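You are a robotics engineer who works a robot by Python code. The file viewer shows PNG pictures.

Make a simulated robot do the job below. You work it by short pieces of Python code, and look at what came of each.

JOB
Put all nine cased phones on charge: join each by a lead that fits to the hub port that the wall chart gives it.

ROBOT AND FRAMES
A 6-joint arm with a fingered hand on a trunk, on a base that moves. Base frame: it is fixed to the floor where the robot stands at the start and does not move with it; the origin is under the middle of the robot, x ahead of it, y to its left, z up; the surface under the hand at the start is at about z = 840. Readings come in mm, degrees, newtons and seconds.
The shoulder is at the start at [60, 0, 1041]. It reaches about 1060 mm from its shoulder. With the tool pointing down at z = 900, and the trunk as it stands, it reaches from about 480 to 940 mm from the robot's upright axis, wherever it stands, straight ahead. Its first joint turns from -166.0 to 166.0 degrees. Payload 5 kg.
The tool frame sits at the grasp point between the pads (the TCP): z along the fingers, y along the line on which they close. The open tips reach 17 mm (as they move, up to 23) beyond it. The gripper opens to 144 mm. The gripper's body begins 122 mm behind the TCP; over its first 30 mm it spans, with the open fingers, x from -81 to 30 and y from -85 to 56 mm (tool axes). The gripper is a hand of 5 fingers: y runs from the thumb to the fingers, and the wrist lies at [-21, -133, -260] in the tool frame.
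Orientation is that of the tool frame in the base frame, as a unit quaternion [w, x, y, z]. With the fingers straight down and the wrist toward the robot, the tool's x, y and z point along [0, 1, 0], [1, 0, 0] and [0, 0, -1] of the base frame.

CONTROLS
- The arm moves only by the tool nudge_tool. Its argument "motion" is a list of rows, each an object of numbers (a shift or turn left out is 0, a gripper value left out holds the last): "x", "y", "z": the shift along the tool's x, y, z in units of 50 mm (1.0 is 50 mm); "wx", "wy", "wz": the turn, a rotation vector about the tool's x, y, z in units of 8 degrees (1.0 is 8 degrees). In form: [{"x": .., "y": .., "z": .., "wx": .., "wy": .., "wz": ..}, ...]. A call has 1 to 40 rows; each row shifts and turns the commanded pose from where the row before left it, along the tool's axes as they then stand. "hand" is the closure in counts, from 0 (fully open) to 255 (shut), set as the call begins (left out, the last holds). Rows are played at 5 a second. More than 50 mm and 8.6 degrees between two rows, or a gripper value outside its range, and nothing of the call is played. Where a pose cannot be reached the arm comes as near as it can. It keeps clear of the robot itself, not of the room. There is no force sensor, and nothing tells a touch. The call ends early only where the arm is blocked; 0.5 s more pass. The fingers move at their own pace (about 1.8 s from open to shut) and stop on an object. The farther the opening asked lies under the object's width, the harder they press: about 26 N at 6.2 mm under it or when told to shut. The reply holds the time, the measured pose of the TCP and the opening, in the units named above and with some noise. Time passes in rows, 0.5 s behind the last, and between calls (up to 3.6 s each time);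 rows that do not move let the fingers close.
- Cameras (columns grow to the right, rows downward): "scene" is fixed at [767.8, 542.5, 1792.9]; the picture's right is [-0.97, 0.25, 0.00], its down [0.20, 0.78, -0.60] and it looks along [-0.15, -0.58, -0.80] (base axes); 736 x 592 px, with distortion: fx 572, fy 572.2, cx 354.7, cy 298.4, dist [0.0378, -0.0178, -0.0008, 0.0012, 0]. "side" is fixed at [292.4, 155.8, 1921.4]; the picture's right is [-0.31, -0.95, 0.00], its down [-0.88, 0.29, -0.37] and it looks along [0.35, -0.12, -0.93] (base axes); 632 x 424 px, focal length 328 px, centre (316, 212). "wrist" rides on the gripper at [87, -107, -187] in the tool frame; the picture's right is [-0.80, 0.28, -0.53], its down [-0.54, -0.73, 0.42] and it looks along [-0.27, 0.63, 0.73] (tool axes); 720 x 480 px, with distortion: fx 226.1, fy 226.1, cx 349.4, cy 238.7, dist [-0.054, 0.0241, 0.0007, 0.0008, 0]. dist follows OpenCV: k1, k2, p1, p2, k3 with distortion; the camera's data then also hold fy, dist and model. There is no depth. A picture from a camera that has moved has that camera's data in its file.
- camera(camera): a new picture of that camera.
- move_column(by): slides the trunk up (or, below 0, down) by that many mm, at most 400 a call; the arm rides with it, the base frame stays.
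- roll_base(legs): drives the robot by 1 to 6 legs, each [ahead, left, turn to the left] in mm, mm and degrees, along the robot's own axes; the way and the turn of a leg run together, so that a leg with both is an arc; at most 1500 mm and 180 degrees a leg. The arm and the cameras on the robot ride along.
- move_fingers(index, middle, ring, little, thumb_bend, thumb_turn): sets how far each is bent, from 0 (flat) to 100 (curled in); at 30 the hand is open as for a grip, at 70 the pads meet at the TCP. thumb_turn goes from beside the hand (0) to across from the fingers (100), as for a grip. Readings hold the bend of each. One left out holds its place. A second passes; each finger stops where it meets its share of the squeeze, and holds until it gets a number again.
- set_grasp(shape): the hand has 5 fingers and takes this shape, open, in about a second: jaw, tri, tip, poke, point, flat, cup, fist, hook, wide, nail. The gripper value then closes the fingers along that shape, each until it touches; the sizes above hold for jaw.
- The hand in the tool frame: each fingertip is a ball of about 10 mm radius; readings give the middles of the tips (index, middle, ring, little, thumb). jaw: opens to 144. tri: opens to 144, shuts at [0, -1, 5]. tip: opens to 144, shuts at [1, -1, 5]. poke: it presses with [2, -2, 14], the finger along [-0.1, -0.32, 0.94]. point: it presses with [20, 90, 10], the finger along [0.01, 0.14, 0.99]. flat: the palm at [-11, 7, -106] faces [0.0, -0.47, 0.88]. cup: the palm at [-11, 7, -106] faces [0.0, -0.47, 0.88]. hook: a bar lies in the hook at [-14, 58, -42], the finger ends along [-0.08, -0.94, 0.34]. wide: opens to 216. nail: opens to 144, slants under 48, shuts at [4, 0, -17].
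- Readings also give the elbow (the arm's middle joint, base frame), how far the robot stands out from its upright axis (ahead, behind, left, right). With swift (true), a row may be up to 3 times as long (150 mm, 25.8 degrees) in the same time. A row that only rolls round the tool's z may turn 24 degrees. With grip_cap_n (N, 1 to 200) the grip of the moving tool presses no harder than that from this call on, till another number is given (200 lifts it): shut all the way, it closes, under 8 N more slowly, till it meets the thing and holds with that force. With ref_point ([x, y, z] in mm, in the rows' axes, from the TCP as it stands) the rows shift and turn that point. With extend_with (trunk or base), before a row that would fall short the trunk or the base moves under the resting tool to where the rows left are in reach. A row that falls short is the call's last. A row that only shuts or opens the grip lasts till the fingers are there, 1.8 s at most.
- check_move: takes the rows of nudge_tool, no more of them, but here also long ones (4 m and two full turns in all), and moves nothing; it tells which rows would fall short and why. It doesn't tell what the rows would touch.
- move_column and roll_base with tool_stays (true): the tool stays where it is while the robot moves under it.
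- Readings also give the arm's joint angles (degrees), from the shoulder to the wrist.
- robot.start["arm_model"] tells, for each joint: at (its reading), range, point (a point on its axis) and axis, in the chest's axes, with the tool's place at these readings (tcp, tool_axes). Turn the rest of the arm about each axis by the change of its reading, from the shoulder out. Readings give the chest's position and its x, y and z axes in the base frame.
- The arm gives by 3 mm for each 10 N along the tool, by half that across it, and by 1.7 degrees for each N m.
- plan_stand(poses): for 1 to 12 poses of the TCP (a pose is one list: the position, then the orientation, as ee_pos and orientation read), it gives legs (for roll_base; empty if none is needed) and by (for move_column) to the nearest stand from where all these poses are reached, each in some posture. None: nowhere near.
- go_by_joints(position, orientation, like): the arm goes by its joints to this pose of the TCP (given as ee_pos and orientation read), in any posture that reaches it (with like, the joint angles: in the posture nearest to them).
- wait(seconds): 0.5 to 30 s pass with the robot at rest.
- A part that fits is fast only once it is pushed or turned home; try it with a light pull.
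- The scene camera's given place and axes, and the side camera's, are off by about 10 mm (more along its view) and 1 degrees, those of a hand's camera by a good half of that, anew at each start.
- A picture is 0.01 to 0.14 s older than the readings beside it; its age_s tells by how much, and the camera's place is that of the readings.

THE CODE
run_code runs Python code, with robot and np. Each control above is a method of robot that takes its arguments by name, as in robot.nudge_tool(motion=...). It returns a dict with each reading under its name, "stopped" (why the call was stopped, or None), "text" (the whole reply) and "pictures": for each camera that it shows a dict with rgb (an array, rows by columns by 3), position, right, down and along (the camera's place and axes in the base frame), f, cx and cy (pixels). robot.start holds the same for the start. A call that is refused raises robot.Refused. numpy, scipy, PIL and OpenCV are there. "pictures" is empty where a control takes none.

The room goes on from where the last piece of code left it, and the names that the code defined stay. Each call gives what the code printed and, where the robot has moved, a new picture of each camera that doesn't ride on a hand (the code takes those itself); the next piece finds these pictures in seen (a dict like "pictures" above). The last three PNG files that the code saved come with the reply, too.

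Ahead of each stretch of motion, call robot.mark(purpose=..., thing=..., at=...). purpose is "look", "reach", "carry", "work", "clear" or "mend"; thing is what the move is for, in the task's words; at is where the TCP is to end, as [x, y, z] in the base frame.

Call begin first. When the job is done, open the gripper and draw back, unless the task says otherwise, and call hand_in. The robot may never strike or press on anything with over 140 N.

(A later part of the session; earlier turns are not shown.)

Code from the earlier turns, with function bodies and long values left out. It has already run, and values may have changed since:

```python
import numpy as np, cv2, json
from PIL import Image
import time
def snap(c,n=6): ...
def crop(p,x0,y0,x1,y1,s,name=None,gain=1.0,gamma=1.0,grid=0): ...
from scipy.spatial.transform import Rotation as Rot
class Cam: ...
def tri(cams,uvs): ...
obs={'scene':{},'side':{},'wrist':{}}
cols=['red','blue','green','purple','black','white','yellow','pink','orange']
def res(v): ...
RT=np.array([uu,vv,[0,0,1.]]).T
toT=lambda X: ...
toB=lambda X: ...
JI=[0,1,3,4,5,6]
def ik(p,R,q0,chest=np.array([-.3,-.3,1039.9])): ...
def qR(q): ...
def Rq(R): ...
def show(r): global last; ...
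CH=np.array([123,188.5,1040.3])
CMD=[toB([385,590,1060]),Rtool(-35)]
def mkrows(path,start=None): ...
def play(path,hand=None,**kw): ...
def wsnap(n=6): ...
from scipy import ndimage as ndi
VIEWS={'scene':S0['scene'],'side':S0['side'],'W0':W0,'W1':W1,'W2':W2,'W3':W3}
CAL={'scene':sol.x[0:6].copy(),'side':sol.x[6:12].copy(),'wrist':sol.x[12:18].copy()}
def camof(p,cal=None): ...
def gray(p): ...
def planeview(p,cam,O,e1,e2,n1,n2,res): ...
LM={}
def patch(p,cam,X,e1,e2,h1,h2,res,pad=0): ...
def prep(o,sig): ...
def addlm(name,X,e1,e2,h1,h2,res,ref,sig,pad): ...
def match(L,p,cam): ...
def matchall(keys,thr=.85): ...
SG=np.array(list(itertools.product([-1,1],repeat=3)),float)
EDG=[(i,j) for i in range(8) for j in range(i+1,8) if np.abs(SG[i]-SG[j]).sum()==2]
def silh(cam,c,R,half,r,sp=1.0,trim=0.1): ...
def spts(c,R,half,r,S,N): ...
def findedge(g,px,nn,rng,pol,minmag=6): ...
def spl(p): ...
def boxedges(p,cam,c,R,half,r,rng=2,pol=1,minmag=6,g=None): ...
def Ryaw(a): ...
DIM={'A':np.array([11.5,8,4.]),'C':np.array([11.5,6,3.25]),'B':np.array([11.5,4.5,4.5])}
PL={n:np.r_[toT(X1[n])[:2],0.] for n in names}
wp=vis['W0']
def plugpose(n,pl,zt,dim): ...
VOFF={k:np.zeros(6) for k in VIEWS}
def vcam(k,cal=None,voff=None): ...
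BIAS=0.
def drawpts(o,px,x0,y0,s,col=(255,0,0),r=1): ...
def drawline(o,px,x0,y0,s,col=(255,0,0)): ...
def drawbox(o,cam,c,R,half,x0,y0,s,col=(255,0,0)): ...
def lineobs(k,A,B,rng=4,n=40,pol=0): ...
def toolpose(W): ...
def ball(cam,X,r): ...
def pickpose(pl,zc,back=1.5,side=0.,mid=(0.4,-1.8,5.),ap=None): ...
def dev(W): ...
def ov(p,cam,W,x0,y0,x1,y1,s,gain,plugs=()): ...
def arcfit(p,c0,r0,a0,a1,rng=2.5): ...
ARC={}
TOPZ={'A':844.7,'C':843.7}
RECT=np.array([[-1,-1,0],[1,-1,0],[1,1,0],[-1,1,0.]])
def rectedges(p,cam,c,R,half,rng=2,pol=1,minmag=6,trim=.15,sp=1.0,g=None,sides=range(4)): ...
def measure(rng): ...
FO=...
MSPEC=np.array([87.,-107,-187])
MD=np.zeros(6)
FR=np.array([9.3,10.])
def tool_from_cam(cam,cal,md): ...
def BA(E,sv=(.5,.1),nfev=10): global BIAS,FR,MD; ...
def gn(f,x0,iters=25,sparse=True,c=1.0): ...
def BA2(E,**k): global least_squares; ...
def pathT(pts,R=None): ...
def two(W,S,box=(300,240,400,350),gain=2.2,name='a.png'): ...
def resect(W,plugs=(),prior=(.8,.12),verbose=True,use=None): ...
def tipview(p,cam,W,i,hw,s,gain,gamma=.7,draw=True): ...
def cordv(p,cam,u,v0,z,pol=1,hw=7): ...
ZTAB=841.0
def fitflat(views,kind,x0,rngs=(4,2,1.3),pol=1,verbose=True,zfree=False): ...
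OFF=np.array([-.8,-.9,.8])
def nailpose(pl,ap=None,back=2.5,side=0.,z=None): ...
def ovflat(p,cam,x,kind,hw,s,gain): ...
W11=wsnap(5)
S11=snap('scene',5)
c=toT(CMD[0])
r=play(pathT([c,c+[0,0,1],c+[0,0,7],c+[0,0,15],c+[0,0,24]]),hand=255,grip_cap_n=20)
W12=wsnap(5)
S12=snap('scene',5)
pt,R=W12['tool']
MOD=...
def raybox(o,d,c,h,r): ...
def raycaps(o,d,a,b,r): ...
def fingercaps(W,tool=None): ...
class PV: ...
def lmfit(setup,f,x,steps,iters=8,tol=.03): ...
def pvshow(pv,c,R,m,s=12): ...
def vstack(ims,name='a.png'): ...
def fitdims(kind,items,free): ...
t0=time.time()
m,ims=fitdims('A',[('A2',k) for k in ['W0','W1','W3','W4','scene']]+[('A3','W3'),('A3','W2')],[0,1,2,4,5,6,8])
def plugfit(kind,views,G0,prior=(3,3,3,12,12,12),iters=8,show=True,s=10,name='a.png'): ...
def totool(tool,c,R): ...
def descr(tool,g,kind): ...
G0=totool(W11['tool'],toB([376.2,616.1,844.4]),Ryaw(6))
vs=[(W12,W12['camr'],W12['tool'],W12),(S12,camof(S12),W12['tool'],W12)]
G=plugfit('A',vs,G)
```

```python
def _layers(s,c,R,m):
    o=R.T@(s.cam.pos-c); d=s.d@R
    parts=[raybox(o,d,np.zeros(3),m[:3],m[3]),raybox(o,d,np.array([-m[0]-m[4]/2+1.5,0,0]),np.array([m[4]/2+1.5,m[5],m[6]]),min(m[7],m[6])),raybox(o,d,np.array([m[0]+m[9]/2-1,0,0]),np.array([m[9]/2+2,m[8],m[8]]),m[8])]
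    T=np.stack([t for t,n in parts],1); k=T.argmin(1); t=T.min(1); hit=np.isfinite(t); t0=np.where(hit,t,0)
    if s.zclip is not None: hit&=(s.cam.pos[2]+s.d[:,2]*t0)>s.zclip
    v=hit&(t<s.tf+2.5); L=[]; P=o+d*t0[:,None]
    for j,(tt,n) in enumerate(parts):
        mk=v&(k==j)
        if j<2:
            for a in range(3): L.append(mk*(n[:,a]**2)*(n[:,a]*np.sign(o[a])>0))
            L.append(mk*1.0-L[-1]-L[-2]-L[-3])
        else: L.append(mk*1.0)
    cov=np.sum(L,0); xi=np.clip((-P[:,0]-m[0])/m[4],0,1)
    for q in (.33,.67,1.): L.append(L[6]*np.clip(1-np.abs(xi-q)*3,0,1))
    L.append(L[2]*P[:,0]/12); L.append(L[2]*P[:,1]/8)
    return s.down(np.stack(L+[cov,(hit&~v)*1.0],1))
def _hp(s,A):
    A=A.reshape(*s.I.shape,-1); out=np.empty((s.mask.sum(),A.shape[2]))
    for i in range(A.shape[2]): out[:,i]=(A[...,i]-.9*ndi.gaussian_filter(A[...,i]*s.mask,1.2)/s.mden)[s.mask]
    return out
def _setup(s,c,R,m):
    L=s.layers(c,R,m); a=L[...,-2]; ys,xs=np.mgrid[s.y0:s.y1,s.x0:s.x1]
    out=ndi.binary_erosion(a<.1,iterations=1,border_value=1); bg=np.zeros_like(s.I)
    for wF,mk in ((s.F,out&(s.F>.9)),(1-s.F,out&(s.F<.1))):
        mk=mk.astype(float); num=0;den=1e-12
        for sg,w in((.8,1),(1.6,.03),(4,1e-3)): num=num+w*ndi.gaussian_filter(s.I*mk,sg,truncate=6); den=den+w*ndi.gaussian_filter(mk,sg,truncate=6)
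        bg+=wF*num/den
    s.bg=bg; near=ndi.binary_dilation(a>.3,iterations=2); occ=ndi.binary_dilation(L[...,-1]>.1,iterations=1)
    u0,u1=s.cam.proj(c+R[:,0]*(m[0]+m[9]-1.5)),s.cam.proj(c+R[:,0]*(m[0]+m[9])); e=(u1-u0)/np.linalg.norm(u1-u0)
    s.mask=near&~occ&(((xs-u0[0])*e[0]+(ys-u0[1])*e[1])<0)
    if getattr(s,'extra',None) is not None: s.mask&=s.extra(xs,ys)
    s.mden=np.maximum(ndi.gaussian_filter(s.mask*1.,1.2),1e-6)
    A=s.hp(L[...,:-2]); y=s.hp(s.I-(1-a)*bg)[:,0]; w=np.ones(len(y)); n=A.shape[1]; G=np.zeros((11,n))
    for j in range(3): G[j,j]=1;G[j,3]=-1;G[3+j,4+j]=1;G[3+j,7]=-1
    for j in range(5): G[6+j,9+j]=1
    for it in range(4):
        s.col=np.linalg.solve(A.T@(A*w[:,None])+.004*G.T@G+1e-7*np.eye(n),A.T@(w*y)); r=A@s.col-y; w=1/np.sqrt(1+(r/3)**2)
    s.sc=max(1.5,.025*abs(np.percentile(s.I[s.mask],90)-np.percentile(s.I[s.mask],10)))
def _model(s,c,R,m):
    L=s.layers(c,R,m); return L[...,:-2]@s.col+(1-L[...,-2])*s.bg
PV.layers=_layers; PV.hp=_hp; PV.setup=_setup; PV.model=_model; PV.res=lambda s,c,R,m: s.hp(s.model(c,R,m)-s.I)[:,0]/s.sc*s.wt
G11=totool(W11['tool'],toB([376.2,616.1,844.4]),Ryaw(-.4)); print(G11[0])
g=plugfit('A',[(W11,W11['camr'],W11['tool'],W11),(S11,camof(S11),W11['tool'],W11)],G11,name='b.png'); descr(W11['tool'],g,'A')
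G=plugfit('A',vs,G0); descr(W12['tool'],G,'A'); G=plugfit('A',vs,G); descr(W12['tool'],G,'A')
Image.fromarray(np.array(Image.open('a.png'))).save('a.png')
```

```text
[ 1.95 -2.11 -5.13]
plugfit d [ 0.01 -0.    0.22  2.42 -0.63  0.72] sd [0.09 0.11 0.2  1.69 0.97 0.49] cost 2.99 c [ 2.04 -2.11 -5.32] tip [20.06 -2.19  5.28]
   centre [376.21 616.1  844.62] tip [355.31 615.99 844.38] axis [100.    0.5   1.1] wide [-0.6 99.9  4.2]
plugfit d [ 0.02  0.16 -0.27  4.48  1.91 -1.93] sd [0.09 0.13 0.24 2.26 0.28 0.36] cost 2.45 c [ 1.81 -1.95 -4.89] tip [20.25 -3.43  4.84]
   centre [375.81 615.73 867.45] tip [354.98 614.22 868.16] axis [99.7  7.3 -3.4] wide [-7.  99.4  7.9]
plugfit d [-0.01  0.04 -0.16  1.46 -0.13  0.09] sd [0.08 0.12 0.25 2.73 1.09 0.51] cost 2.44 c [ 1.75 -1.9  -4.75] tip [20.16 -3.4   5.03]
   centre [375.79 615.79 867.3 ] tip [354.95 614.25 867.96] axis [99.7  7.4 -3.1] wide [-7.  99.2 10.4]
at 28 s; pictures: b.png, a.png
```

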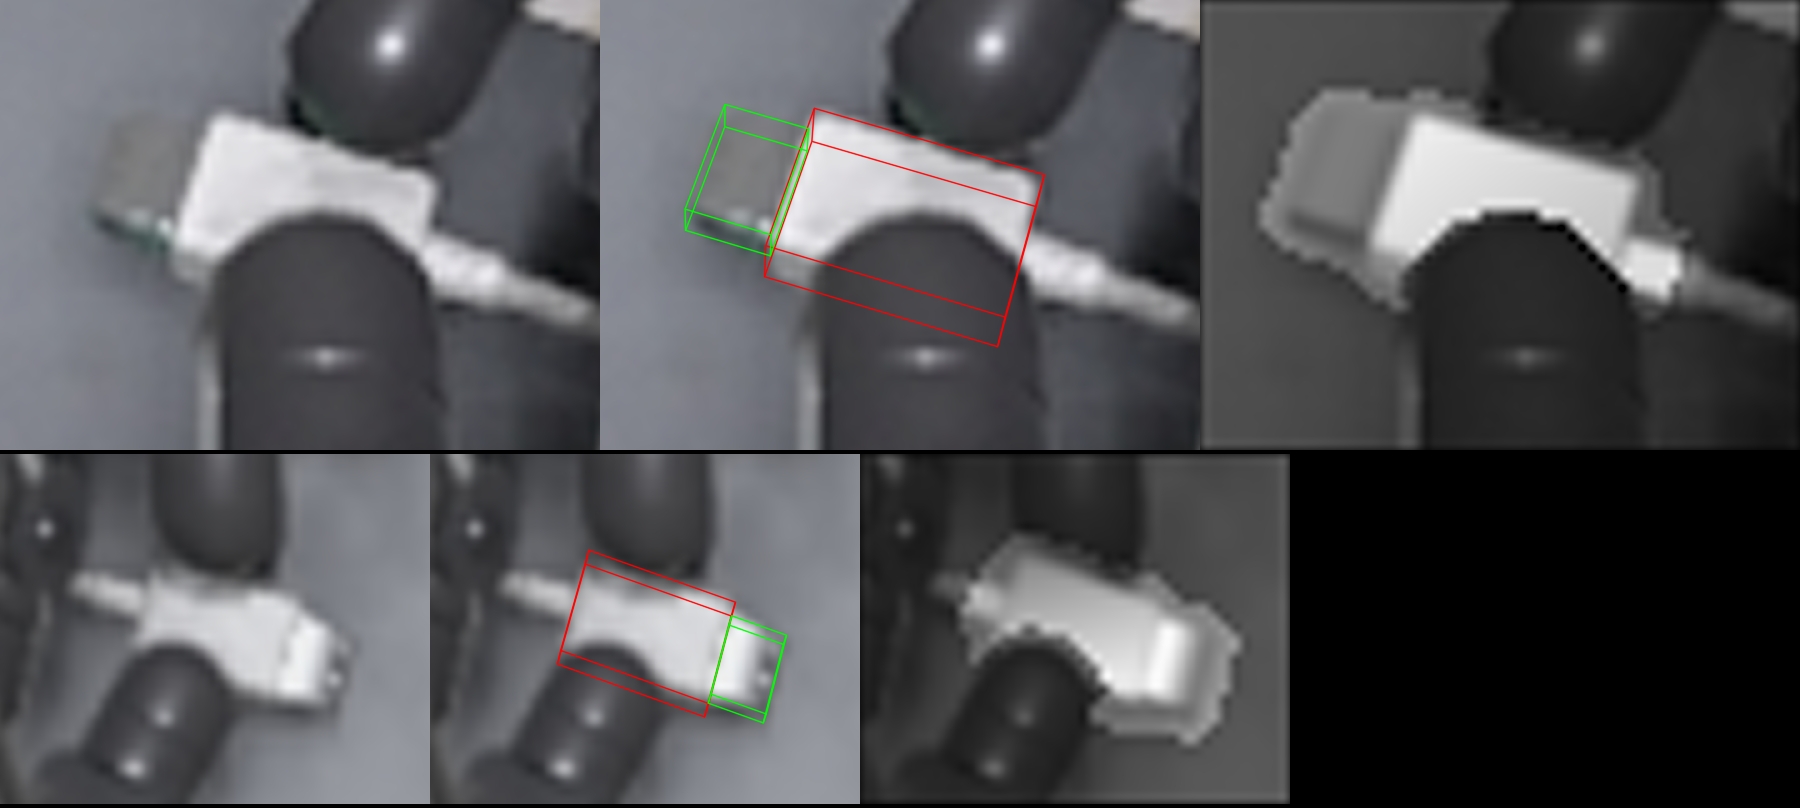

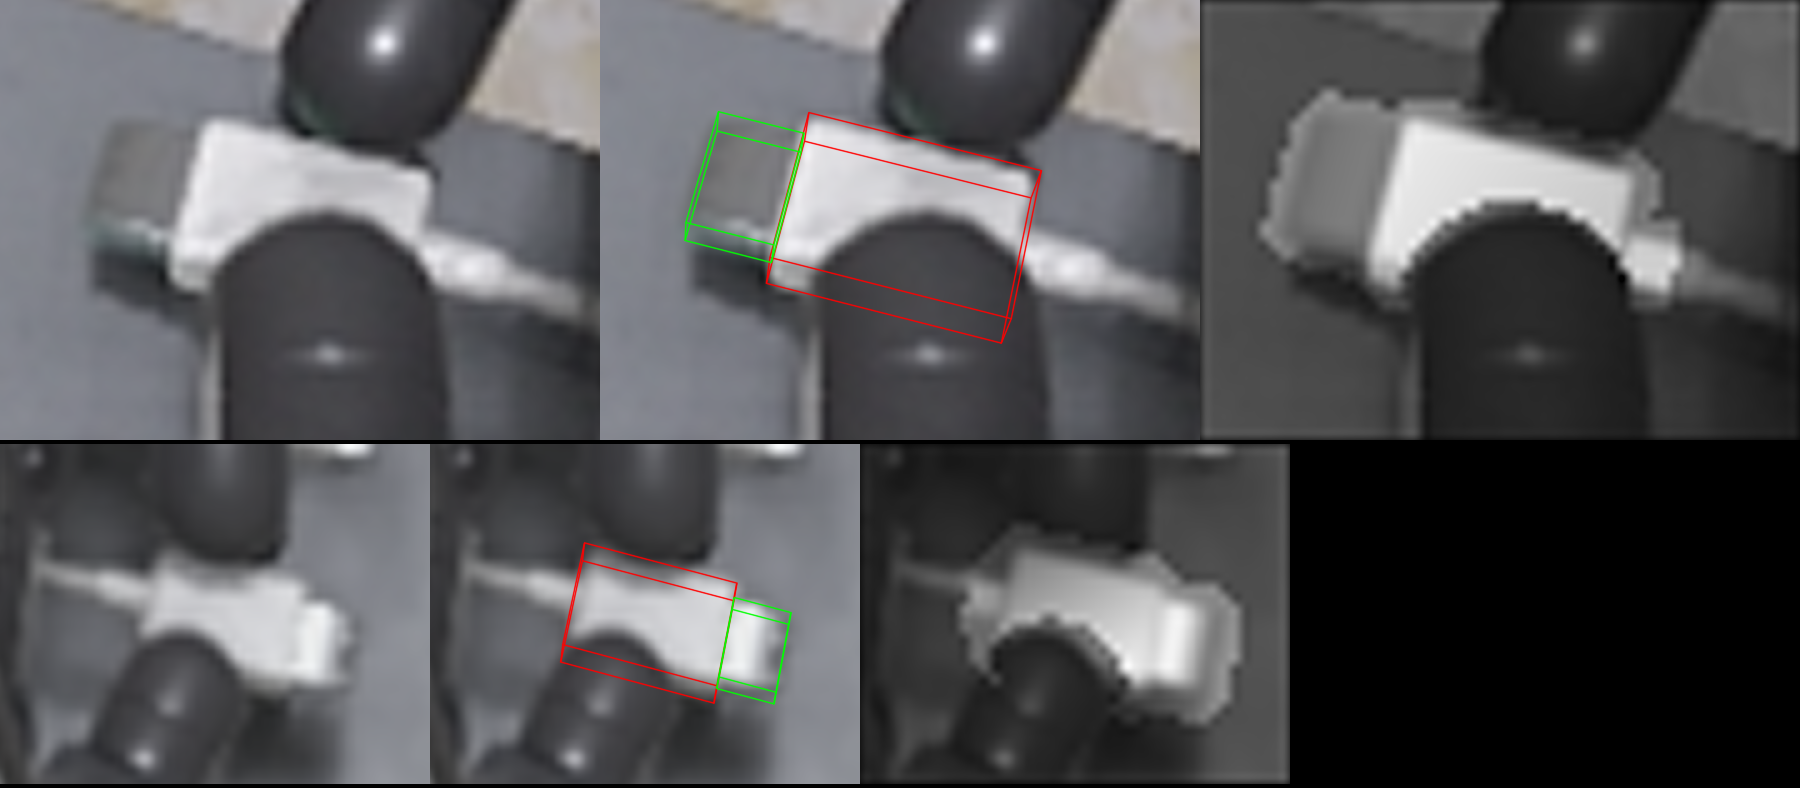

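```python
RUP=RT@np.array([[0,0,1.],[0,1,0],[-1,0,0]]).T   # plug upright: x up, y along v, top face toward the robot
def tipof(g,kind): return g[0]-g[1][:,0]*(MOD[kind][0]+MOD[kind][4])
def toolfor(g,kind,tipB,Rw=RUP):
    R=Rw@g[1].T; return tipB-R@tipof(g,kind),R
def bez(ctrl,R0,R1,n=None,rs=(0,1),step=38,astep=7.8):
    ctrl=[np.array(c,float) for c in ctrl]; rv=Rot.from_matrix(R0.T@R1).as_rotvec()
    def B(t):
        P=ctrl
        while len(P)>1: P=[a+(b-a)*t for a,b in zip(P,P[1:])]
        return P[0]
    def RR(t): s=np.clip((t-rs[0])/(rs[1]-rs[0]),0,1); s=.65*s+.35*(3*s*s-2*s**3); return R0@Rot.from_rotvec(rv*s).as_matrix()
    for n in range(n or 2,41):
        t=np.arange(0,n+1)/n; t=.7*t+.3*(3*t*t-2*t**3); P=[(B(s),RR(s)) for s in t]
        if max(np.linalg.norm(a[0]-b[0]) for a,b in zip(P,P[1:]))<=step and max(Rot.from_matrix(a[1].T@b[1]).magnitude() for a,b in zip(P,P[1:]))<=np.radians(astep): break
    return P[1:]
def chk(path):
    q=np.array(last['joint angles']); mx=0; sm=9; Q=[]; cz=1e9
    for p,R in path:
        qn,e,s=ik(p,R,q,CH); mx=max(mx,np.abs(qn-q).max()); sm=min(sm,s); q=qn; Q.append(q[JI]); cz=min(cz,(p+R@MSPEC)[2])
    Q=np.array(Q); print('   rows',len(path),'max joint step %.0f smin %.2f'%(mx,sm),Q.min(0).round(),Q.max(0).round(),'cam z min %.0f'%cz)
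PORT={i:LM['h%d'%i]['X'].copy() for i in range(1,10)}
p1,R1=toolfor(G,'A',PORT[1]+[0,0,22]); p1=p1-toB(OFF); print(toT(p1),(RT.T@R1).round(2))
path=bez([CMD[0],CMD[0]+toB([20,0,90]),p1+toB([-30,0,60]),p1],CMD[1],R1); chk(path)
print(robot.check_move(motion=mkrows(path))['text'])
```

```text
[641.5  519.6  912.48] [[-0.46  0.1   0.88]
 [ 0.11  0.99 -0.06]
 [-0.88  0.07 -0.47]]
   rows 16 max joint step 29 smin 0.13 [   7.    3.  107. -120.  -76.  -45.] [ 11.  26. 132.  -9. -22. 117.] cam z min 916
every row is in reach
fingertips at the last pose, as now bent (base frame): [[817.0, 108.0, 915.0], [764.0, 125.0, 962.0], [763.0, 119.0, 986.0], [762.0, 116.0, 1004.0], [797.0, 84.0, 916.0]]
at 28 s; pictures: scene, side
```

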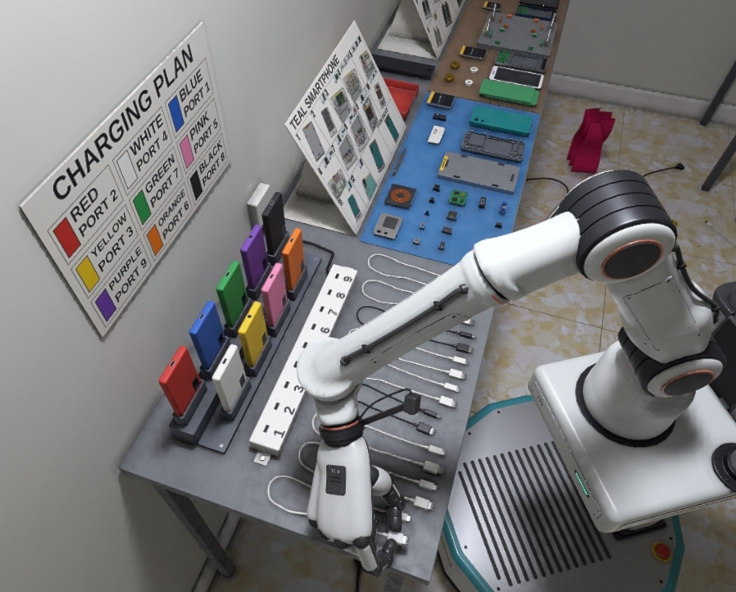

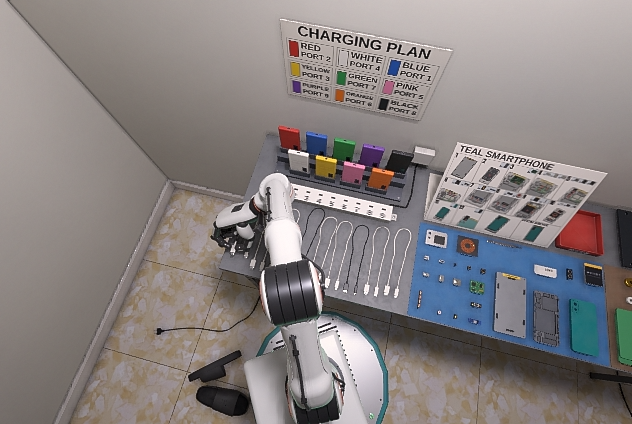

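```python
path=bez([CMD[0],CMD[0]+toB([20,0,90]),p1+toB([-30,0,60]),p1],CMD[1],R1,n=21)
r=play(path)
W13=wsnap(6); S13=snap('scene',6); two(W13,S13,box=(300,235,400,345))
crop(W13,0,0,720,480,2,'b.png',gain=2)
crop(S13,200,330,480,570,4,'c.png')
resect(W13,[]); print([o[3] for o in W13['O']])
```

```text
t 32.9 T [642.82 517.13 912.  ] alpha 62.1 y [0.1  0.99 0.07] w 5.5 stop None q [11.2, 15.6, 0.0, 132.4, -8.9, -46.5, -45.4] chest [123.2, 188.3, 1039.9]
   n 21 cmd [641.5  519.6  912.48] meas-cmd [ 1.32 -2.46 -0.48] rot [-0.22 -0.05  0.07] tips [5.5, 11.3, -15.9] [5.3, -17.4, -17.6]
resect n 6 0 cost 3/18 d [-0.82 -0.2  -0.38  0.03  0.07  0.07] tool [641.09 518.33 912.19] -ee [-1.72  1.2   0.19] rot-ee [-0.01  0.02 -0.08]
['c0_2', 'c0_3', 'c1_2', 'c1_3', 'h3', 'd3']
at 33 s; pictures: scene, side, a.png, b.png, c.png
```

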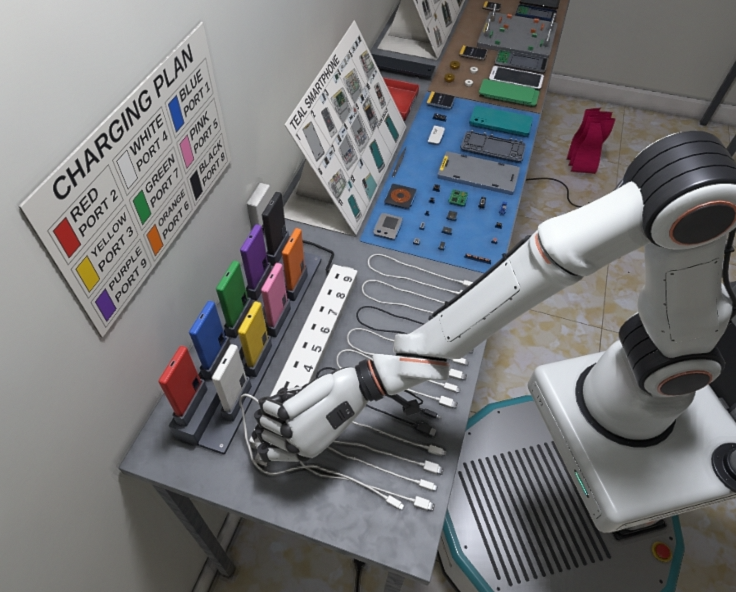

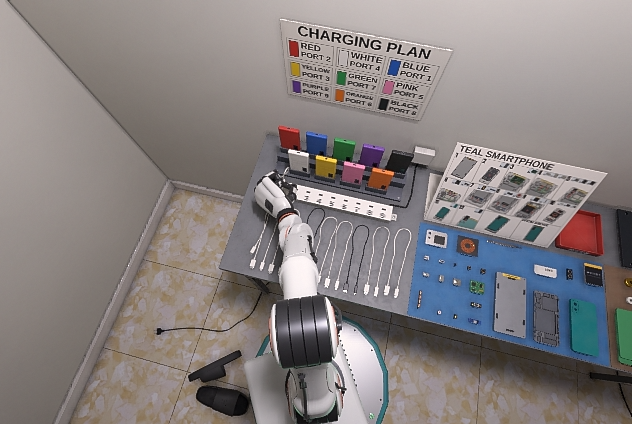

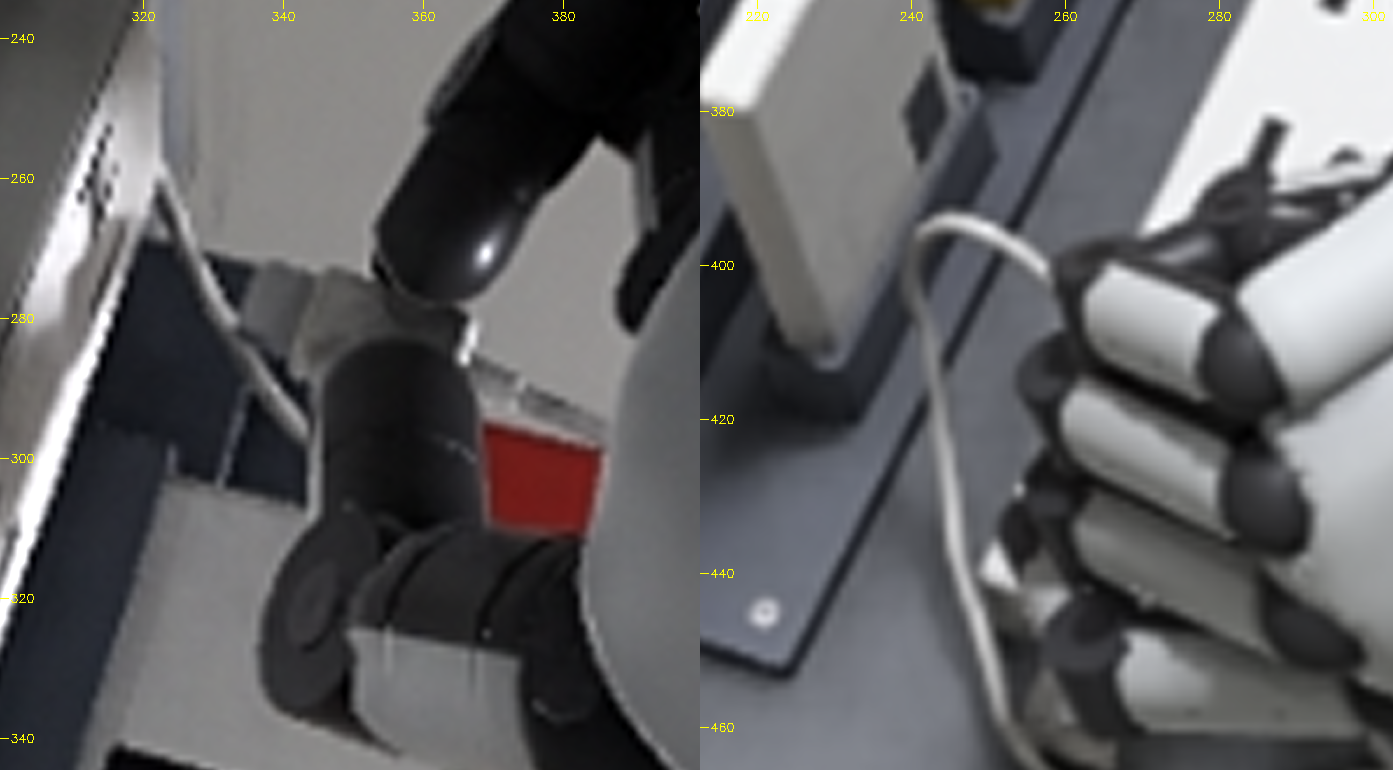

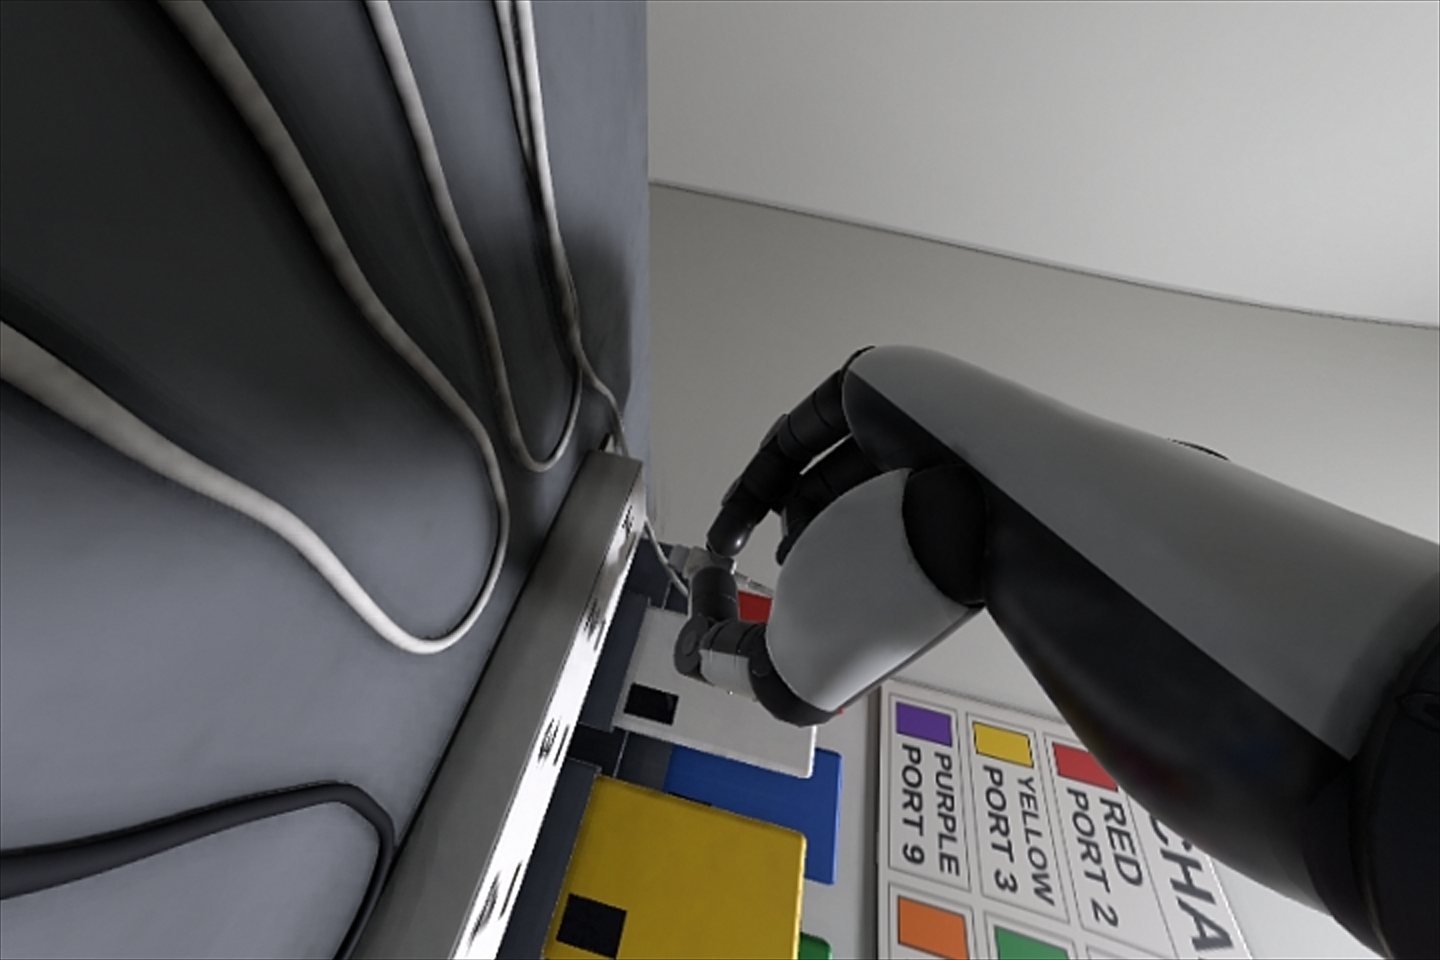

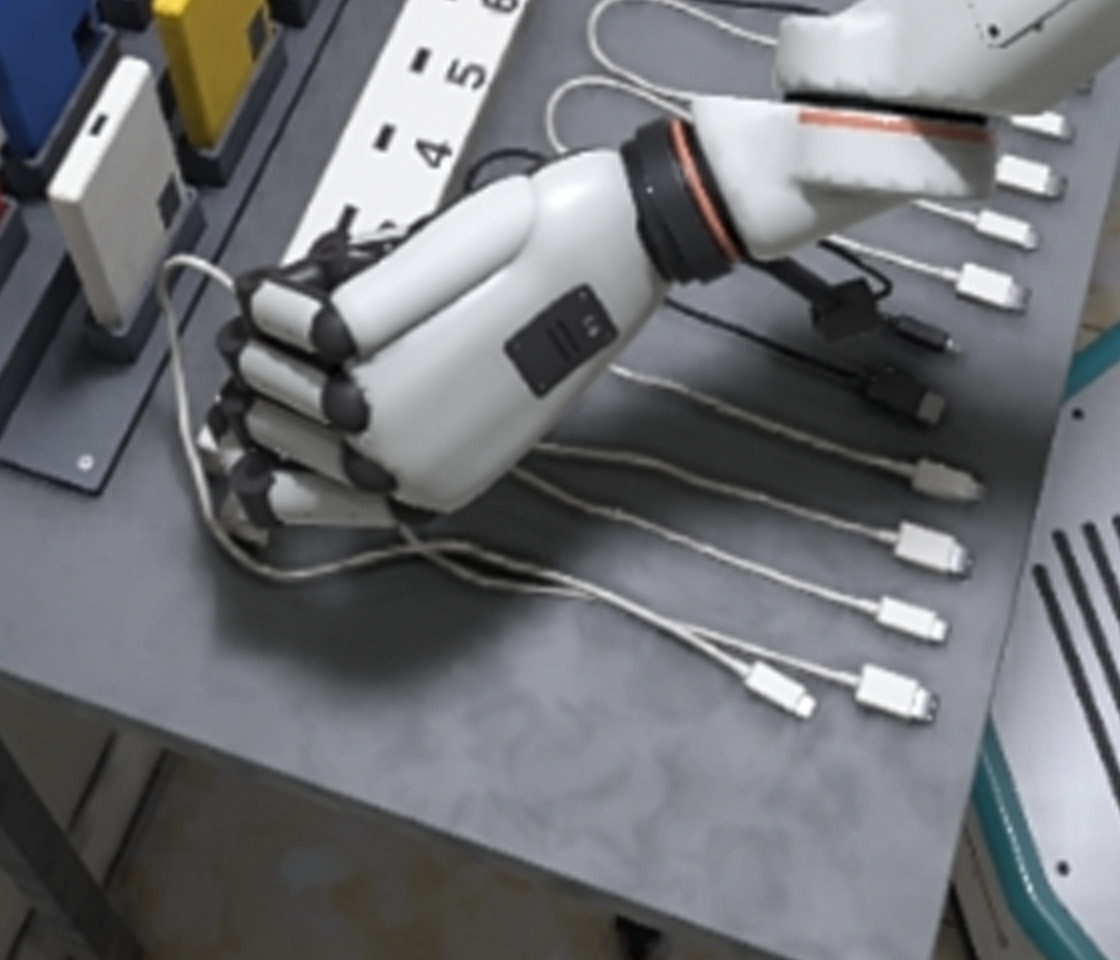

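```python
def splc(p):
    if 'splc' not in p:
        im=p['f32']; g=2. if p['cam']=='wrist' else 1.
        p['splc']=[ndi.spline_filter(im[...,i]*g,3).astype(np.float32) for i in range(3)]
    return p['splc']
def findedgec(p,px,nn,rng,minmag=10):
    t=np.arange(-rng-.6,rng+.61,.1); tg=np.stack([-nn[:,1],nn[:,0]],1); D=[]
    for g in splc(p):
        pr=0
        for o in(-.8,0,.8):
            q=px[:,None,:]+t[None,:,None]*nn[:,None,:]+o*tg[:,None,:]
            pr=pr+ndi.map_coordinates(g,[q[...,1],q[...,0]],order=3,prefilter=False,mode='nearest')/3
        D.append(pr[:,10:]-pr[:,:-10])
    d=np.sqrt((np.array(D)**2).sum(0)); tt=(t[10:]+t[:-10])/2
    k=d.argmax(1); mag=d.max(1); ok=(k>0)&(k<len(tt)-1)&(mag>minmag); k=np.clip(k,1,len(tt)-2); a=np.arange(len(k))
    den=d[a,k-1]-2*d[a,k]+d[a,k+1]; off=tt[k]+.05*(d[a,k-1]-d[a,k+1])/np.where(den<0,den,-1)
    Hh,Ww=p['f32'].shape[:2]; ok&=(px[:,0]>4)&(px[:,1]>4)&(px[:,0]<Ww-5)&(px[:,1]<Hh-5)
    return off,mag,ok
# provisional socket places with the new calibration
SOCK={}
for c in cols:
    ks=[(k,o) for k,o in (('scene','scene'),('side','side'),('W0','wrist')) if c in obs[o]]
    if len(ks)>1: SOCK[c]=toT(tri([vcam(k) for k,o in ks],[obs[o][c] for k,o in ks]))
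SOCK['black']=toT(vcam('scene').onz(obs['scene']['black'],SOCK['green'][2]))
for c in cols: print(c,SOCK[c])
VIEWS['W13']=W13; VOFF['W13']=W13['d'].copy()
PH={c:np.r_[SOCK[c],0.] for c in cols}; PD=np.array([6.5,35.,2.5]); PHH=70.
def phbox(x,pd): return toB([x[0],x[1],x[2]-PHH]),Ryaw(x[3]),np.array([pd[0],pd[1],PHH]),pd[2]
def showph(k,box,s,gain):
    o=crop(VIEWS[k],*box,s,gain=gain)
    for c in cols:
        b=phbox(PH[c],PD); S,N,I=silh(vcam(k),*b,sp=2,trim=0); drawpts(o,vcam(k).proj(spts(*b,S,N)),box[0],box[1],s,(0,255,255))
    return o
Image.fromarray(showph('scene',(150,180,320,420),5,1)).save('a.png'); Image.fromarray(showph('W13',(260,280,450,480),5,2)).save('b.png')
```

```text
red [ 769.94  524.99 1028.58]
blue [ 769.62  430.88 1029.04]
green [ 768.34  337.6  1030.81]
purple [ 769.24  243.06 1029.26]
black [ 767.48  149.6  1030.81]
white [711.08 478.48 993.5 ]
yellow [711.2  384.3  993.76]
pink [713.33 290.27 993.26]
orange [713.91 195.8  992.14]
at 33 s; pictures: a.png, b.png
```

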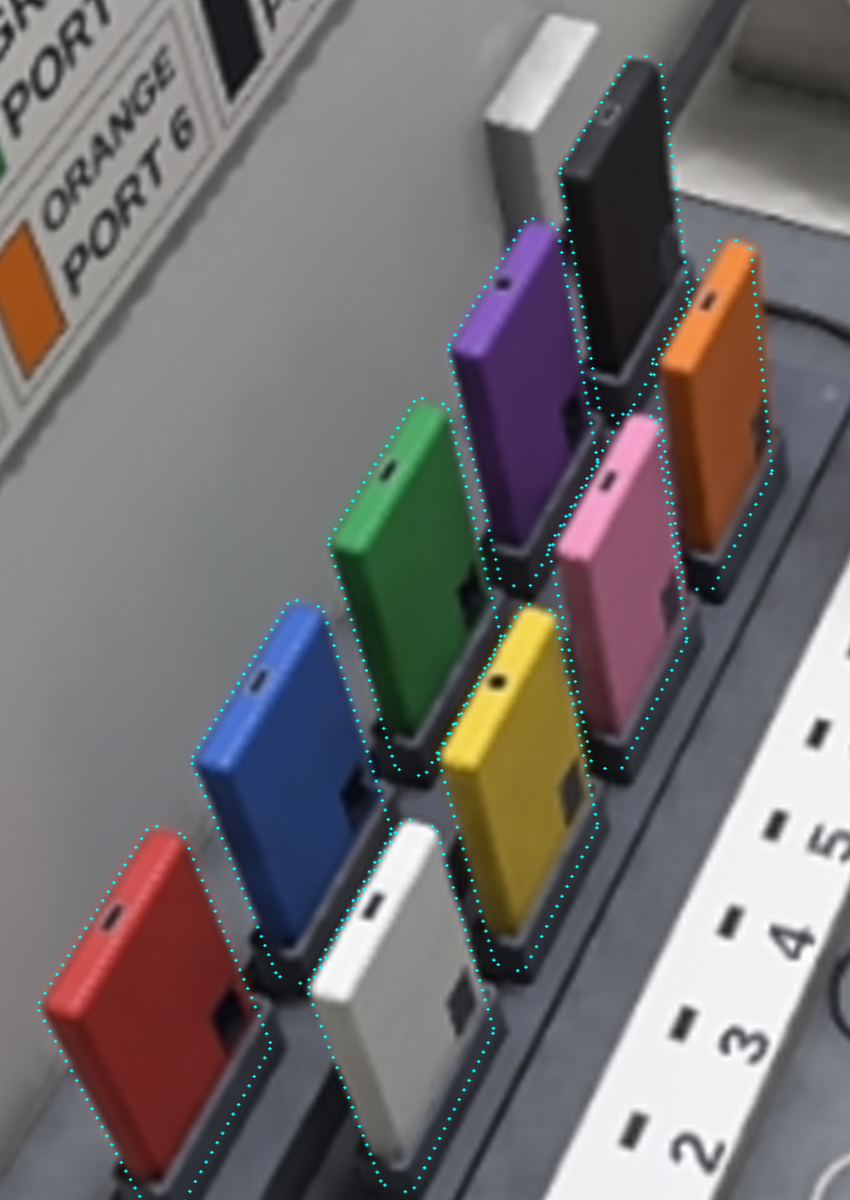

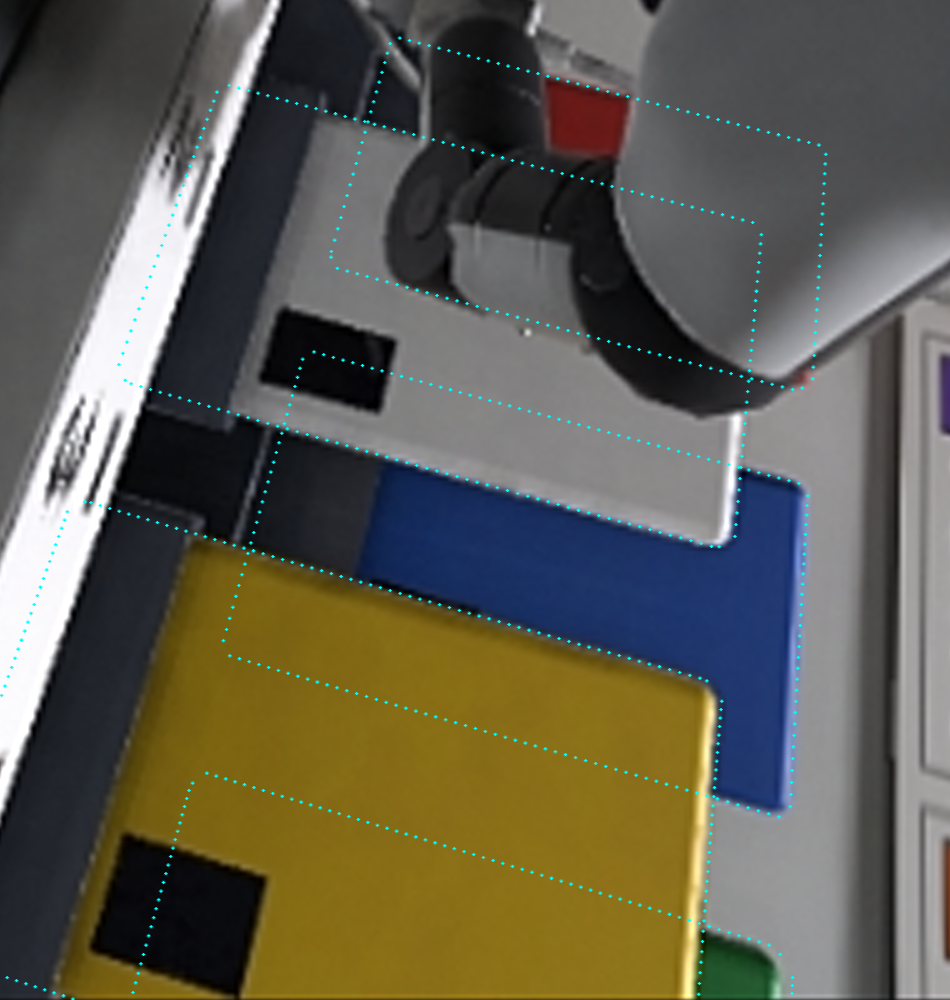

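```python
def mkmask(polys):
    M=np.zeros((480,720),np.uint8)
    for P in polys: cv2.fillPoly(M,[(np.array(P)/2).astype(np.int32)],1)
    return ndi.binary_dilation(M,iterations=2)
PALM=[(840,370),(880,335),(960,345),(1100,400),(1200,430),(1440,530),(1440,960),(1385,960),(1200,890),(1060,760),(975,620),(810,730),(745,680),(745,600),(790,500)]
MOPEN=mkmask([PALM,[(615,740),(660,670),(745,610),(810,715),(650,790)],[(710,450),(770,390),(845,355),(860,480),(780,515)]])
MNAIL=mkmask([PALM,[(660,535),(700,530),(720,490),(775,410),(845,360),(860,480),(790,600),(810,730),(660,700),(675,600)]])
def hmask(p):
    if p['cam']!='wrist': return None
    return MOPEN if p['read']['gripper_width']>80 else MNAIL
def occluded(cam,X,skip=None):
    d=X-cam.pos; L=np.linalg.norm(d,axis=1); d=d/L[:,None]; occ=np.zeros(len(X),bool)
    for c in cols:
        if c==skip: continue
        cc,R,h,r=phbox(PH[c],PD); t,_=raybox(R.T@(cam.pos-cc),d@R,np.zeros(3),h+2.0,.5); occ|=t<L-3
    return occ
def phoneedges(p,cam,rng,which=None):
    out=[]; M=hmask(p)
    for c in which or cols:
        b=phbox(PH[c],PD); cz=(b[0]+[0,0,40]-cam.pos)@cam.R
        if cz[2]<25 or np.hypot(cz[0],cz[1])/cz[2]>2.2: continue
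        Cc=b[1].T@(cam.pos-b[0]); P=SG*(b[2]-b[3]); S=[];N=[];Ed=[]
        for e,(i,j) in enumerate(EDG):
            n=np.cross(P[j]-P[i],P[i]-Cc); n/=np.linalg.norm(n)
            if n@P[i]<0: n=-n
            if ((P-P[i])@n).max()>1e-6: continue
            L=np.linalg.norm(P[j]-P[i])
            if L<20: continue
            for t in np.linspace(.06,.94,16):
                sg=SG[i]+(SG[j]-SG[i])*t
                if sg[2]>-.35: S.append(sg);N.append(n);Ed.append(SG[j]-SG[i])
        S,N,Ed=map(np.array,(S,N,Ed)); X=spts(*b,S,N); cx=(X-cam.pos)@cam.R; px=cam.proj(X)
        t=cam.proj(X+Ed@b[1].T*.1)-px; t/=np.linalg.norm(t,axis=1)[:,None]; nn=np.stack([-t[:,1],t[:,0]],1); nn*=np.sign(((cam.proj(X+N@b[1].T*.2)-px)*nn).sum(1))[:,None]
        Hh,Ww=p['f32'].shape[:2]; ok=(cx[:,2]>20)&(np.hypot(cx[:,0],cx[:,1])<2*cx[:,2])&(px[:,0]>5)&(px[:,1]>5)&(px[:,0]<Ww-6)&(px[:,1]<Hh-6)&~occluded(cam,X,c)
        if M is not None: ok[ok]&=~M[px[ok,1].astype(int),px[ok,0].astype(int)]
        if ok.sum()<3: continue
        S,N,px,nn=S[ok],N[ok],px[ok],nn[ok]; off,mag,ok=findedgec(p,px,nn,rng,15)
        if ok.sum()>=3: out.append(dict(c=c,S=S[ok],N=N[ok],q=(px+off[:,None]*nn)[ok],nn=nn[ok]))
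    return out
def match(L,p,cam):
    X=L['X']; c=(X-cam.pos)@cam.R
    if c[2]<30 or np.hypot(c[0],c[1])/c[2]>2.1: return None,0
    h1,h2=L['h']; cor=cam.proj(np.array([X+a*h1*L['e1']+b*h2*L['e2'] for a,b in RECT[:,:2]])); Hh,Ww=p['f32'].shape[:2]
    x0,y0=np.floor(cor.min(0)).astype(int)-2; x1,y1=np.ceil(cor.max(0)).astype(int)+3
    if x0<5 or y0<5 or x1>Ww-5 or y1>Hh-5 or (x1-x0)*(y1-y0)>20000: return None,0
    ss=3; xs=x0-.5+(np.arange((x1-x0)*ss)+.5)/ss; ys=y0-.5+(np.arange((y1-y0)*ss)+.5)/ss
    d=cam.ray(np.stack(np.meshgrid(xs,ys),-1)); n=np.cross(L['e1'],L['e2']); P=cam.pos+d*(((X-cam.pos)@n)/(d@n))[...,None]-X
    a=P@L['e1']; b=P@L['e2']; T=L['raw']; n2,n1=(np.array(T.shape)-1)/2
    im=cv2.remap(T,(a/L['res']+n1).astype(np.float32),(b/L['res']+n2).astype(np.float32),cv2.INTER_LINEAR,borderMode=cv2.BORDER_REPLICATE)
    im=ndi.gaussian_filter(im,.85*ss,mode='nearest')[1::ss,1::ss]; mk=((np.abs(a)<h1)&(np.abs(b)<h2))[1::ss,1::ss]
    M=hmask(p)
    if mk.sum()<25 or (M is not None and M[y0:y1,x0:x1][mk].mean()>.02): return None,0
    if 'gs' not in p: p['gs']=ndi.spline_filter(ndi.gaussian_filter(gray(p),.75),3)
    yy,xx=np.nonzero(mk); t=im[mk]; B=np.stack([np.ones(len(t)),xx-xx.mean(),yy-yy.mean()],1); Q,_=np.linalg.qr(B); t=t-Q@(Q.T@t); t/=np.linalg.norm(t)
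    def sc(dx,dy):
        g=ndi.map_coordinates(p['gs'],[yy+y0+dy,xx+x0+dx],order=3,prefilter=False); g=g-Q@(Q.T@g); return g@t/np.linalg.norm(g)
    gr=np.arange(-2.4,2.41,.8); S=np.array([[sc(a,b) for a in gr] for b in gr]); j,i=np.unravel_index(S.argmax(),S.shape); dd=np.array([gr[i],gr[j]])
    for h in (.5,.25):
        w=np.array([[sc(dd[0]+a,dd[1]+b) for a in(-h,0,h)] for b in(-h,0,h)]); g=np.array([w[1,2]-w[1,0],w[2,1]-w[0,1]])/2
        Hs=np.array([[w[1,2]+w[1,0]-2*w[1,1],(w[2,2]+w[0,0]-w[0,2]-w[2,0])/4],[0,w[2,1]+w[0,1]-2*w[1,1]]]); Hs[1,0]=Hs[0,1]
        if np.linalg.det(Hs)<=0 or Hs[0,0]>=0: return None,0
        st=-np.linalg.solve(Hs,g)
        if np.abs(st).max()>2.5: return None,0
        dd=dd+st*h
    if np.abs(dd).max()>3: return None,0
    return cam.proj(X)+dd,sc(*dd)
for nm,L in LM.items():
    p=VIEWS[L['ref']]; cam=vcam(L['ref']); d=cam.ray(L['obs'][L['ref']]); n=np.cross(L['e1'],L['e2']); Xr=cam.pos+d*((L['X']-cam.pos)@n)/(d@n)
    L['raw']=patch(p,cam,Xr,L['e1'],L['e2'],*L['h'],L['res'],8).mean(2).astype(np.float32)
def matchall(keys,thr=.88):
    for k in keys:
        p=VIEWS[k]; cam=vcam(k); n=0
        for nm,L in LM.items():
            if k==L['ref']: continue
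            uv,s=match(L,p,cam); L['obs'].pop(k,None)
            if s>(thr-.1 if nm[0]=='f' else thr): L['obs'][k]=uv; n+=1
        print(k,n,end='; ')
    print()
t0=time.time(); matchall(['side','W0','W1','W13']); print(time.time()-t0,[n for n,L in LM.items() if 'W13' in L['obs']])
PHV=['scene','side','W0','W1','W13']; PB=0.
def BA3(rng=1.5,sv=(.7,.08)):
    global BIAS,MD,FR,PD,PB
    E=measure(1.5); PE={k:phoneedges(VIEWS[k],vcam(k),rng) for k in PHV}
    lm=[n for n,L in LM.items() if len(L['obs'])>=2]; wk=[k for k in VIEWS if k[0]=='W']
    x0=np.r_[CAL['scene'],CAL['side'],CAL['wrist'],np.concatenate([VOFF[k] for k in wk]),TOPZ['A'],TOPZ['C'],BIAS,DIM['A'][:2],DIM['C'][:2],MD,FR,PD,PB,np.concatenate([PH[c] for c in cols]),np.concatenate([PL[n] for n in wp]),np.concatenate([LM[n]['X'] for n in lm])]
    byv={k:[(j,LM[n]['obs'][k],.3 if n[0]=='f' else .15) for j,n in enumerate(lm) if k in LM[n]['obs']] for k in VIEWS}
    byv={k:(np.array([a[0] for a in v],int),np.array([a[1] for a in v]).reshape(-1,2),np.array([a[2] for a in v])*(1.5 if k=='side' else 1)) for k,v in byv.items()}
    isf=np.array([n[0]=='f' for n in lm]); ish=np.array([n[0] in'hd' for n in lm]); base={k:Cam(VIEWS[k]) for k in VIEWS}; EE={}; PP={}
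    for k in VIEWS:
        es=[e for e in E if e['k']==k and len(e['S'])]
        if es: EE[k]=(np.concatenate([[wp.index(e['n'])]*len(e['S']) for e in es]),)+tuple(np.concatenate([e[z] for e in es]) for z in('S','q','nn'))
        es=PE.get(k)
        if es: PP[k]=(np.concatenate([[cols.index(e['c'])]*len(e['S']) for e in es]),)+tuple(np.concatenate([e[z] for e in es]) for z in('S','N','q','nn'))
    isA=np.array([n[0]=='A' for n in wp])
    def unp(x):
        cal={'scene':x[:6],'side':x[6:12],'wrist':x[12:18]}; i=18; vo={k:np.zeros(6) for k in VIEWS}
        for k in wk: vo[k]=x[i:i+6]; i+=6
        g=x[i:i+19]; i+=19; ph=x[i:i+36].reshape(9,4); i+=36
        pl=x[i:i+3*len(wp)].reshape(-1,3); i+=3*len(wp)
        return cal,vo,g,ph,pl,x[i:].reshape(-1,3)
    def f(x):
        cal,vo,g,ph,pl,X=unp(x); cams={k:base[k].moved(cal[VIEWS[k]['cam']]).moved(vo[k]) for k in VIEWS}
        o=[cal['scene']/[6,6,12,.6,.6,.6],cal['side']/[6,6,12,.6,.6,.6],cal['wrist']/[3.5,3.5,7,.35,.35,.35],X[isf,2]/.5,np.diff(X[ish,2])/.2,[g[2]/.2,g[18]/.2,(g[17]-2.5)/1],g[7:13]/[.4,.4,.4,.07,.07,.07],(g[13:15]-[9.3,10])/.5,ph[:,3]/2]
        o+=[vo[k]/np.repeat(sv,3) for k in wk]
        for k,(j,uv,s) in byv.items():
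            if len(j): o.append(((cams[k].proj(X[j])-uv)/s[:,None]).ravel())
        for k,(j,S,q,nn) in EE.items():
            h=np.where(isA[j,None],g[3:5],g[5:7])*S[:,:2]; a=np.radians(pl[j,2])
            Xp=np.stack([pl[j,0]+np.cos(a)*h[:,0]-np.sin(a)*h[:,1],pl[j,1]+np.sin(a)*h[:,0]+np.cos(a)*h[:,1],np.where(isA[j],g[0],g[1])],1)
            o.append((((cams[k].proj(toB(Xp))-q)*nn).sum(1)+g[2])/.6)
        for k,(j,S,N,q,nn) in PP.items():
            h=S*(np.array([g[15],g[16],PHH])-g[17])+N*g[17]; a=np.radians(ph[j,3])
            Xp=np.stack([ph[j,0]+np.cos(a)*h[:,0]-np.sin(a)*h[:,1],ph[j,1]+np.sin(a)*h[:,0]+np.cos(a)*h[:,1],ph[j,2]-PHH+h[:,2]],1)
            o.append((((cams[k].proj(toB(Xp))-q)*nn).sum(1)+g[18])/(.7 if k=='side' else .5))
        for nm,k,kw in FO:
            c,r,q,p,W,i=ARC[nm]; pt,R=tool_from_cam(cams[kw],cal['wrist'],g[7:13]); d=pt+R@W['read']['fingertips'][i]-cams[k].pos
            o.append((np.linalg.norm(np.cross(cams[k].ray(q[::3]),d),axis=1)-g[13+(i==4)])/1.0)
        return np.concatenate(o)
    s=gn(f,x0); cal,vo,g,ph,pl,X=unp(s.x); CAL.update(cal); VOFF.update(vo); TOPZ['A'],TOPZ['C'],BIAS=g[:3]; DIM['A'][:2]=g[3:5]; DIM['C'][:2]=g[5:7]; MD=g[7:13]; FR=g[13:15]; PD=g[15:18]; PB=g[18]
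    for j,c in enumerate(cols): PH[c]=ph[j]
    for j,n in enumerate(wp): PL[n]=pl[j]
    for j,n in enumerate(lm): LM[n]['X']=X[j]
    print('cost %.0f n %d'%(s.cost,len(s.fun)),'g',g,'hubz %.2f'%X[ish,2].mean()); print(CAL)
    for k in wk: W=VIEWS[k]; W['camr']=vcam(k); W['tool']=tool_from_cam(W['camr'],CAL['wrist'],MD)
    return s
s=BA3(2.5); s=BA3(1.3); print(time.time()-t0)
for c in cols: print(c,PH[c],toT(vcam('scene').onz(obs['scene'][c],PH[c][2]))-PH[c][:3])
for k in VIEWS:
    if k[0]=='W': rd=VIEWS[k]['read']; print(k,VOFF[k],toT(VIEWS[k]['tool'][0]-rd['cmd'][0]) if 'cmd' in rd else '')
print(np.array([toT(LM['h%d'%i]['X']) for i in range(1,10)]))
```

```text
side 57; W0 35; W1 19; W13 7; 
4.621260643005371 ['c0_2', 'c0_3', 'c1_2', 'c1_3', 'd2', 'h3', 'd3']
cost 436 n 3240 g [847.85 846.9   -0.19  11.81   8.09  11.65   6.     0.04  -0.22  -0.1    0.03   0.02   0.01   9.18  10.69   7.68  35.19   4.91  -0.19] hubz 871.27
{'scene': array([-12.14, -10.21,   3.86,   0.36,   0.32,  -0.49]), 'side': array([ 5.43, -2.47,  0.4 , -0.41,  0.48,  0.55]), 'wrist': array([-5.64,  1.66, -3.07, -0.  ,  0.06, -0.37])}
cost 278 n 3223 g [848.01 847.06  -0.19  11.8    8.09  11.62   6.     0.01  -0.24  -0.1    0.04   0.02   0.01   9.18  10.67   7.63  35.01   5.09  -0.08] hubz 871.25
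{'scene': array([-12.34, -10.28,   3.93,   0.36,   0.33,  -0.51]), 'side': array([ 5.56, -2.59,  0.36, -0.43,  0.47,  0.53]), 'wrist': array([-5.57,  1.54, -3.07, -0.02,  0.04, -0.36])}
32.2706458568573
red [ 769.17  524.9  1028.79    0.19] [ 0.35 -0.22  0.  ]
blue [ 769.19  430.81 1027.8    -0.1 ] [ 1.04 -1.23  0.  ]
green [ 768.65  336.95 1029.63    0.1 ] [ 0.2  -0.43  0.  ]
purple [ 767.39  242.82 1025.38   -2.19] [ 3.82 -3.45  0.  ]
black [ 768.62  149.09 1029.19    0.14] [-0.38 -1.59  0.  ]
white [711.16 477.82 993.54  -0.52] [-0.01  0.27  0.  ]
yellow [710.87 383.87 993.59  -0.41] [0.39 0.1  0.  ]
pink [710.34 290.03 994.33  -0.57] [ 4.98 -0.58  0.  ]
orange [710.67 196.12 993.49   0.12] [ 4.19 -0.44  0.  ]
W0 [-0.14 -0.17 -0.32  0.02  0.02  0.08] 
W1 [1.87 0.02 0.54 0.01 0.01 0.03] 
W2 [-0.41 -0.05  1.67  0.03 -0.02 -0.06] 
W3 [-0.35 -0.19 -0.44 -0.03 -0.02 -0.07] [-0.68 -1.86  1.15]
W4 [ 0.29 -0.07  0.41  0.    0.05  0.01] [-0.83 -1.27  0.56]
W13 [-0.21  0.19 -0.19  0.01 -0.01  0.01] [-0.16 -1.64  0.13]
[[635.47 517.04 871.2 ]
 [635.39 472.11 871.16]
 [635.21 427.02 871.44]
 [635.2  382.   871.3 ]
 [635.17 336.99 871.24]
 [635.28 291.69 871.2 ]
 [635.06 246.93 871.25]
 [634.71 201.88 871.29]
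 [634.73 156.87 871.3 ]]
at 33 s; pictures: none, as the robot has not moved
```

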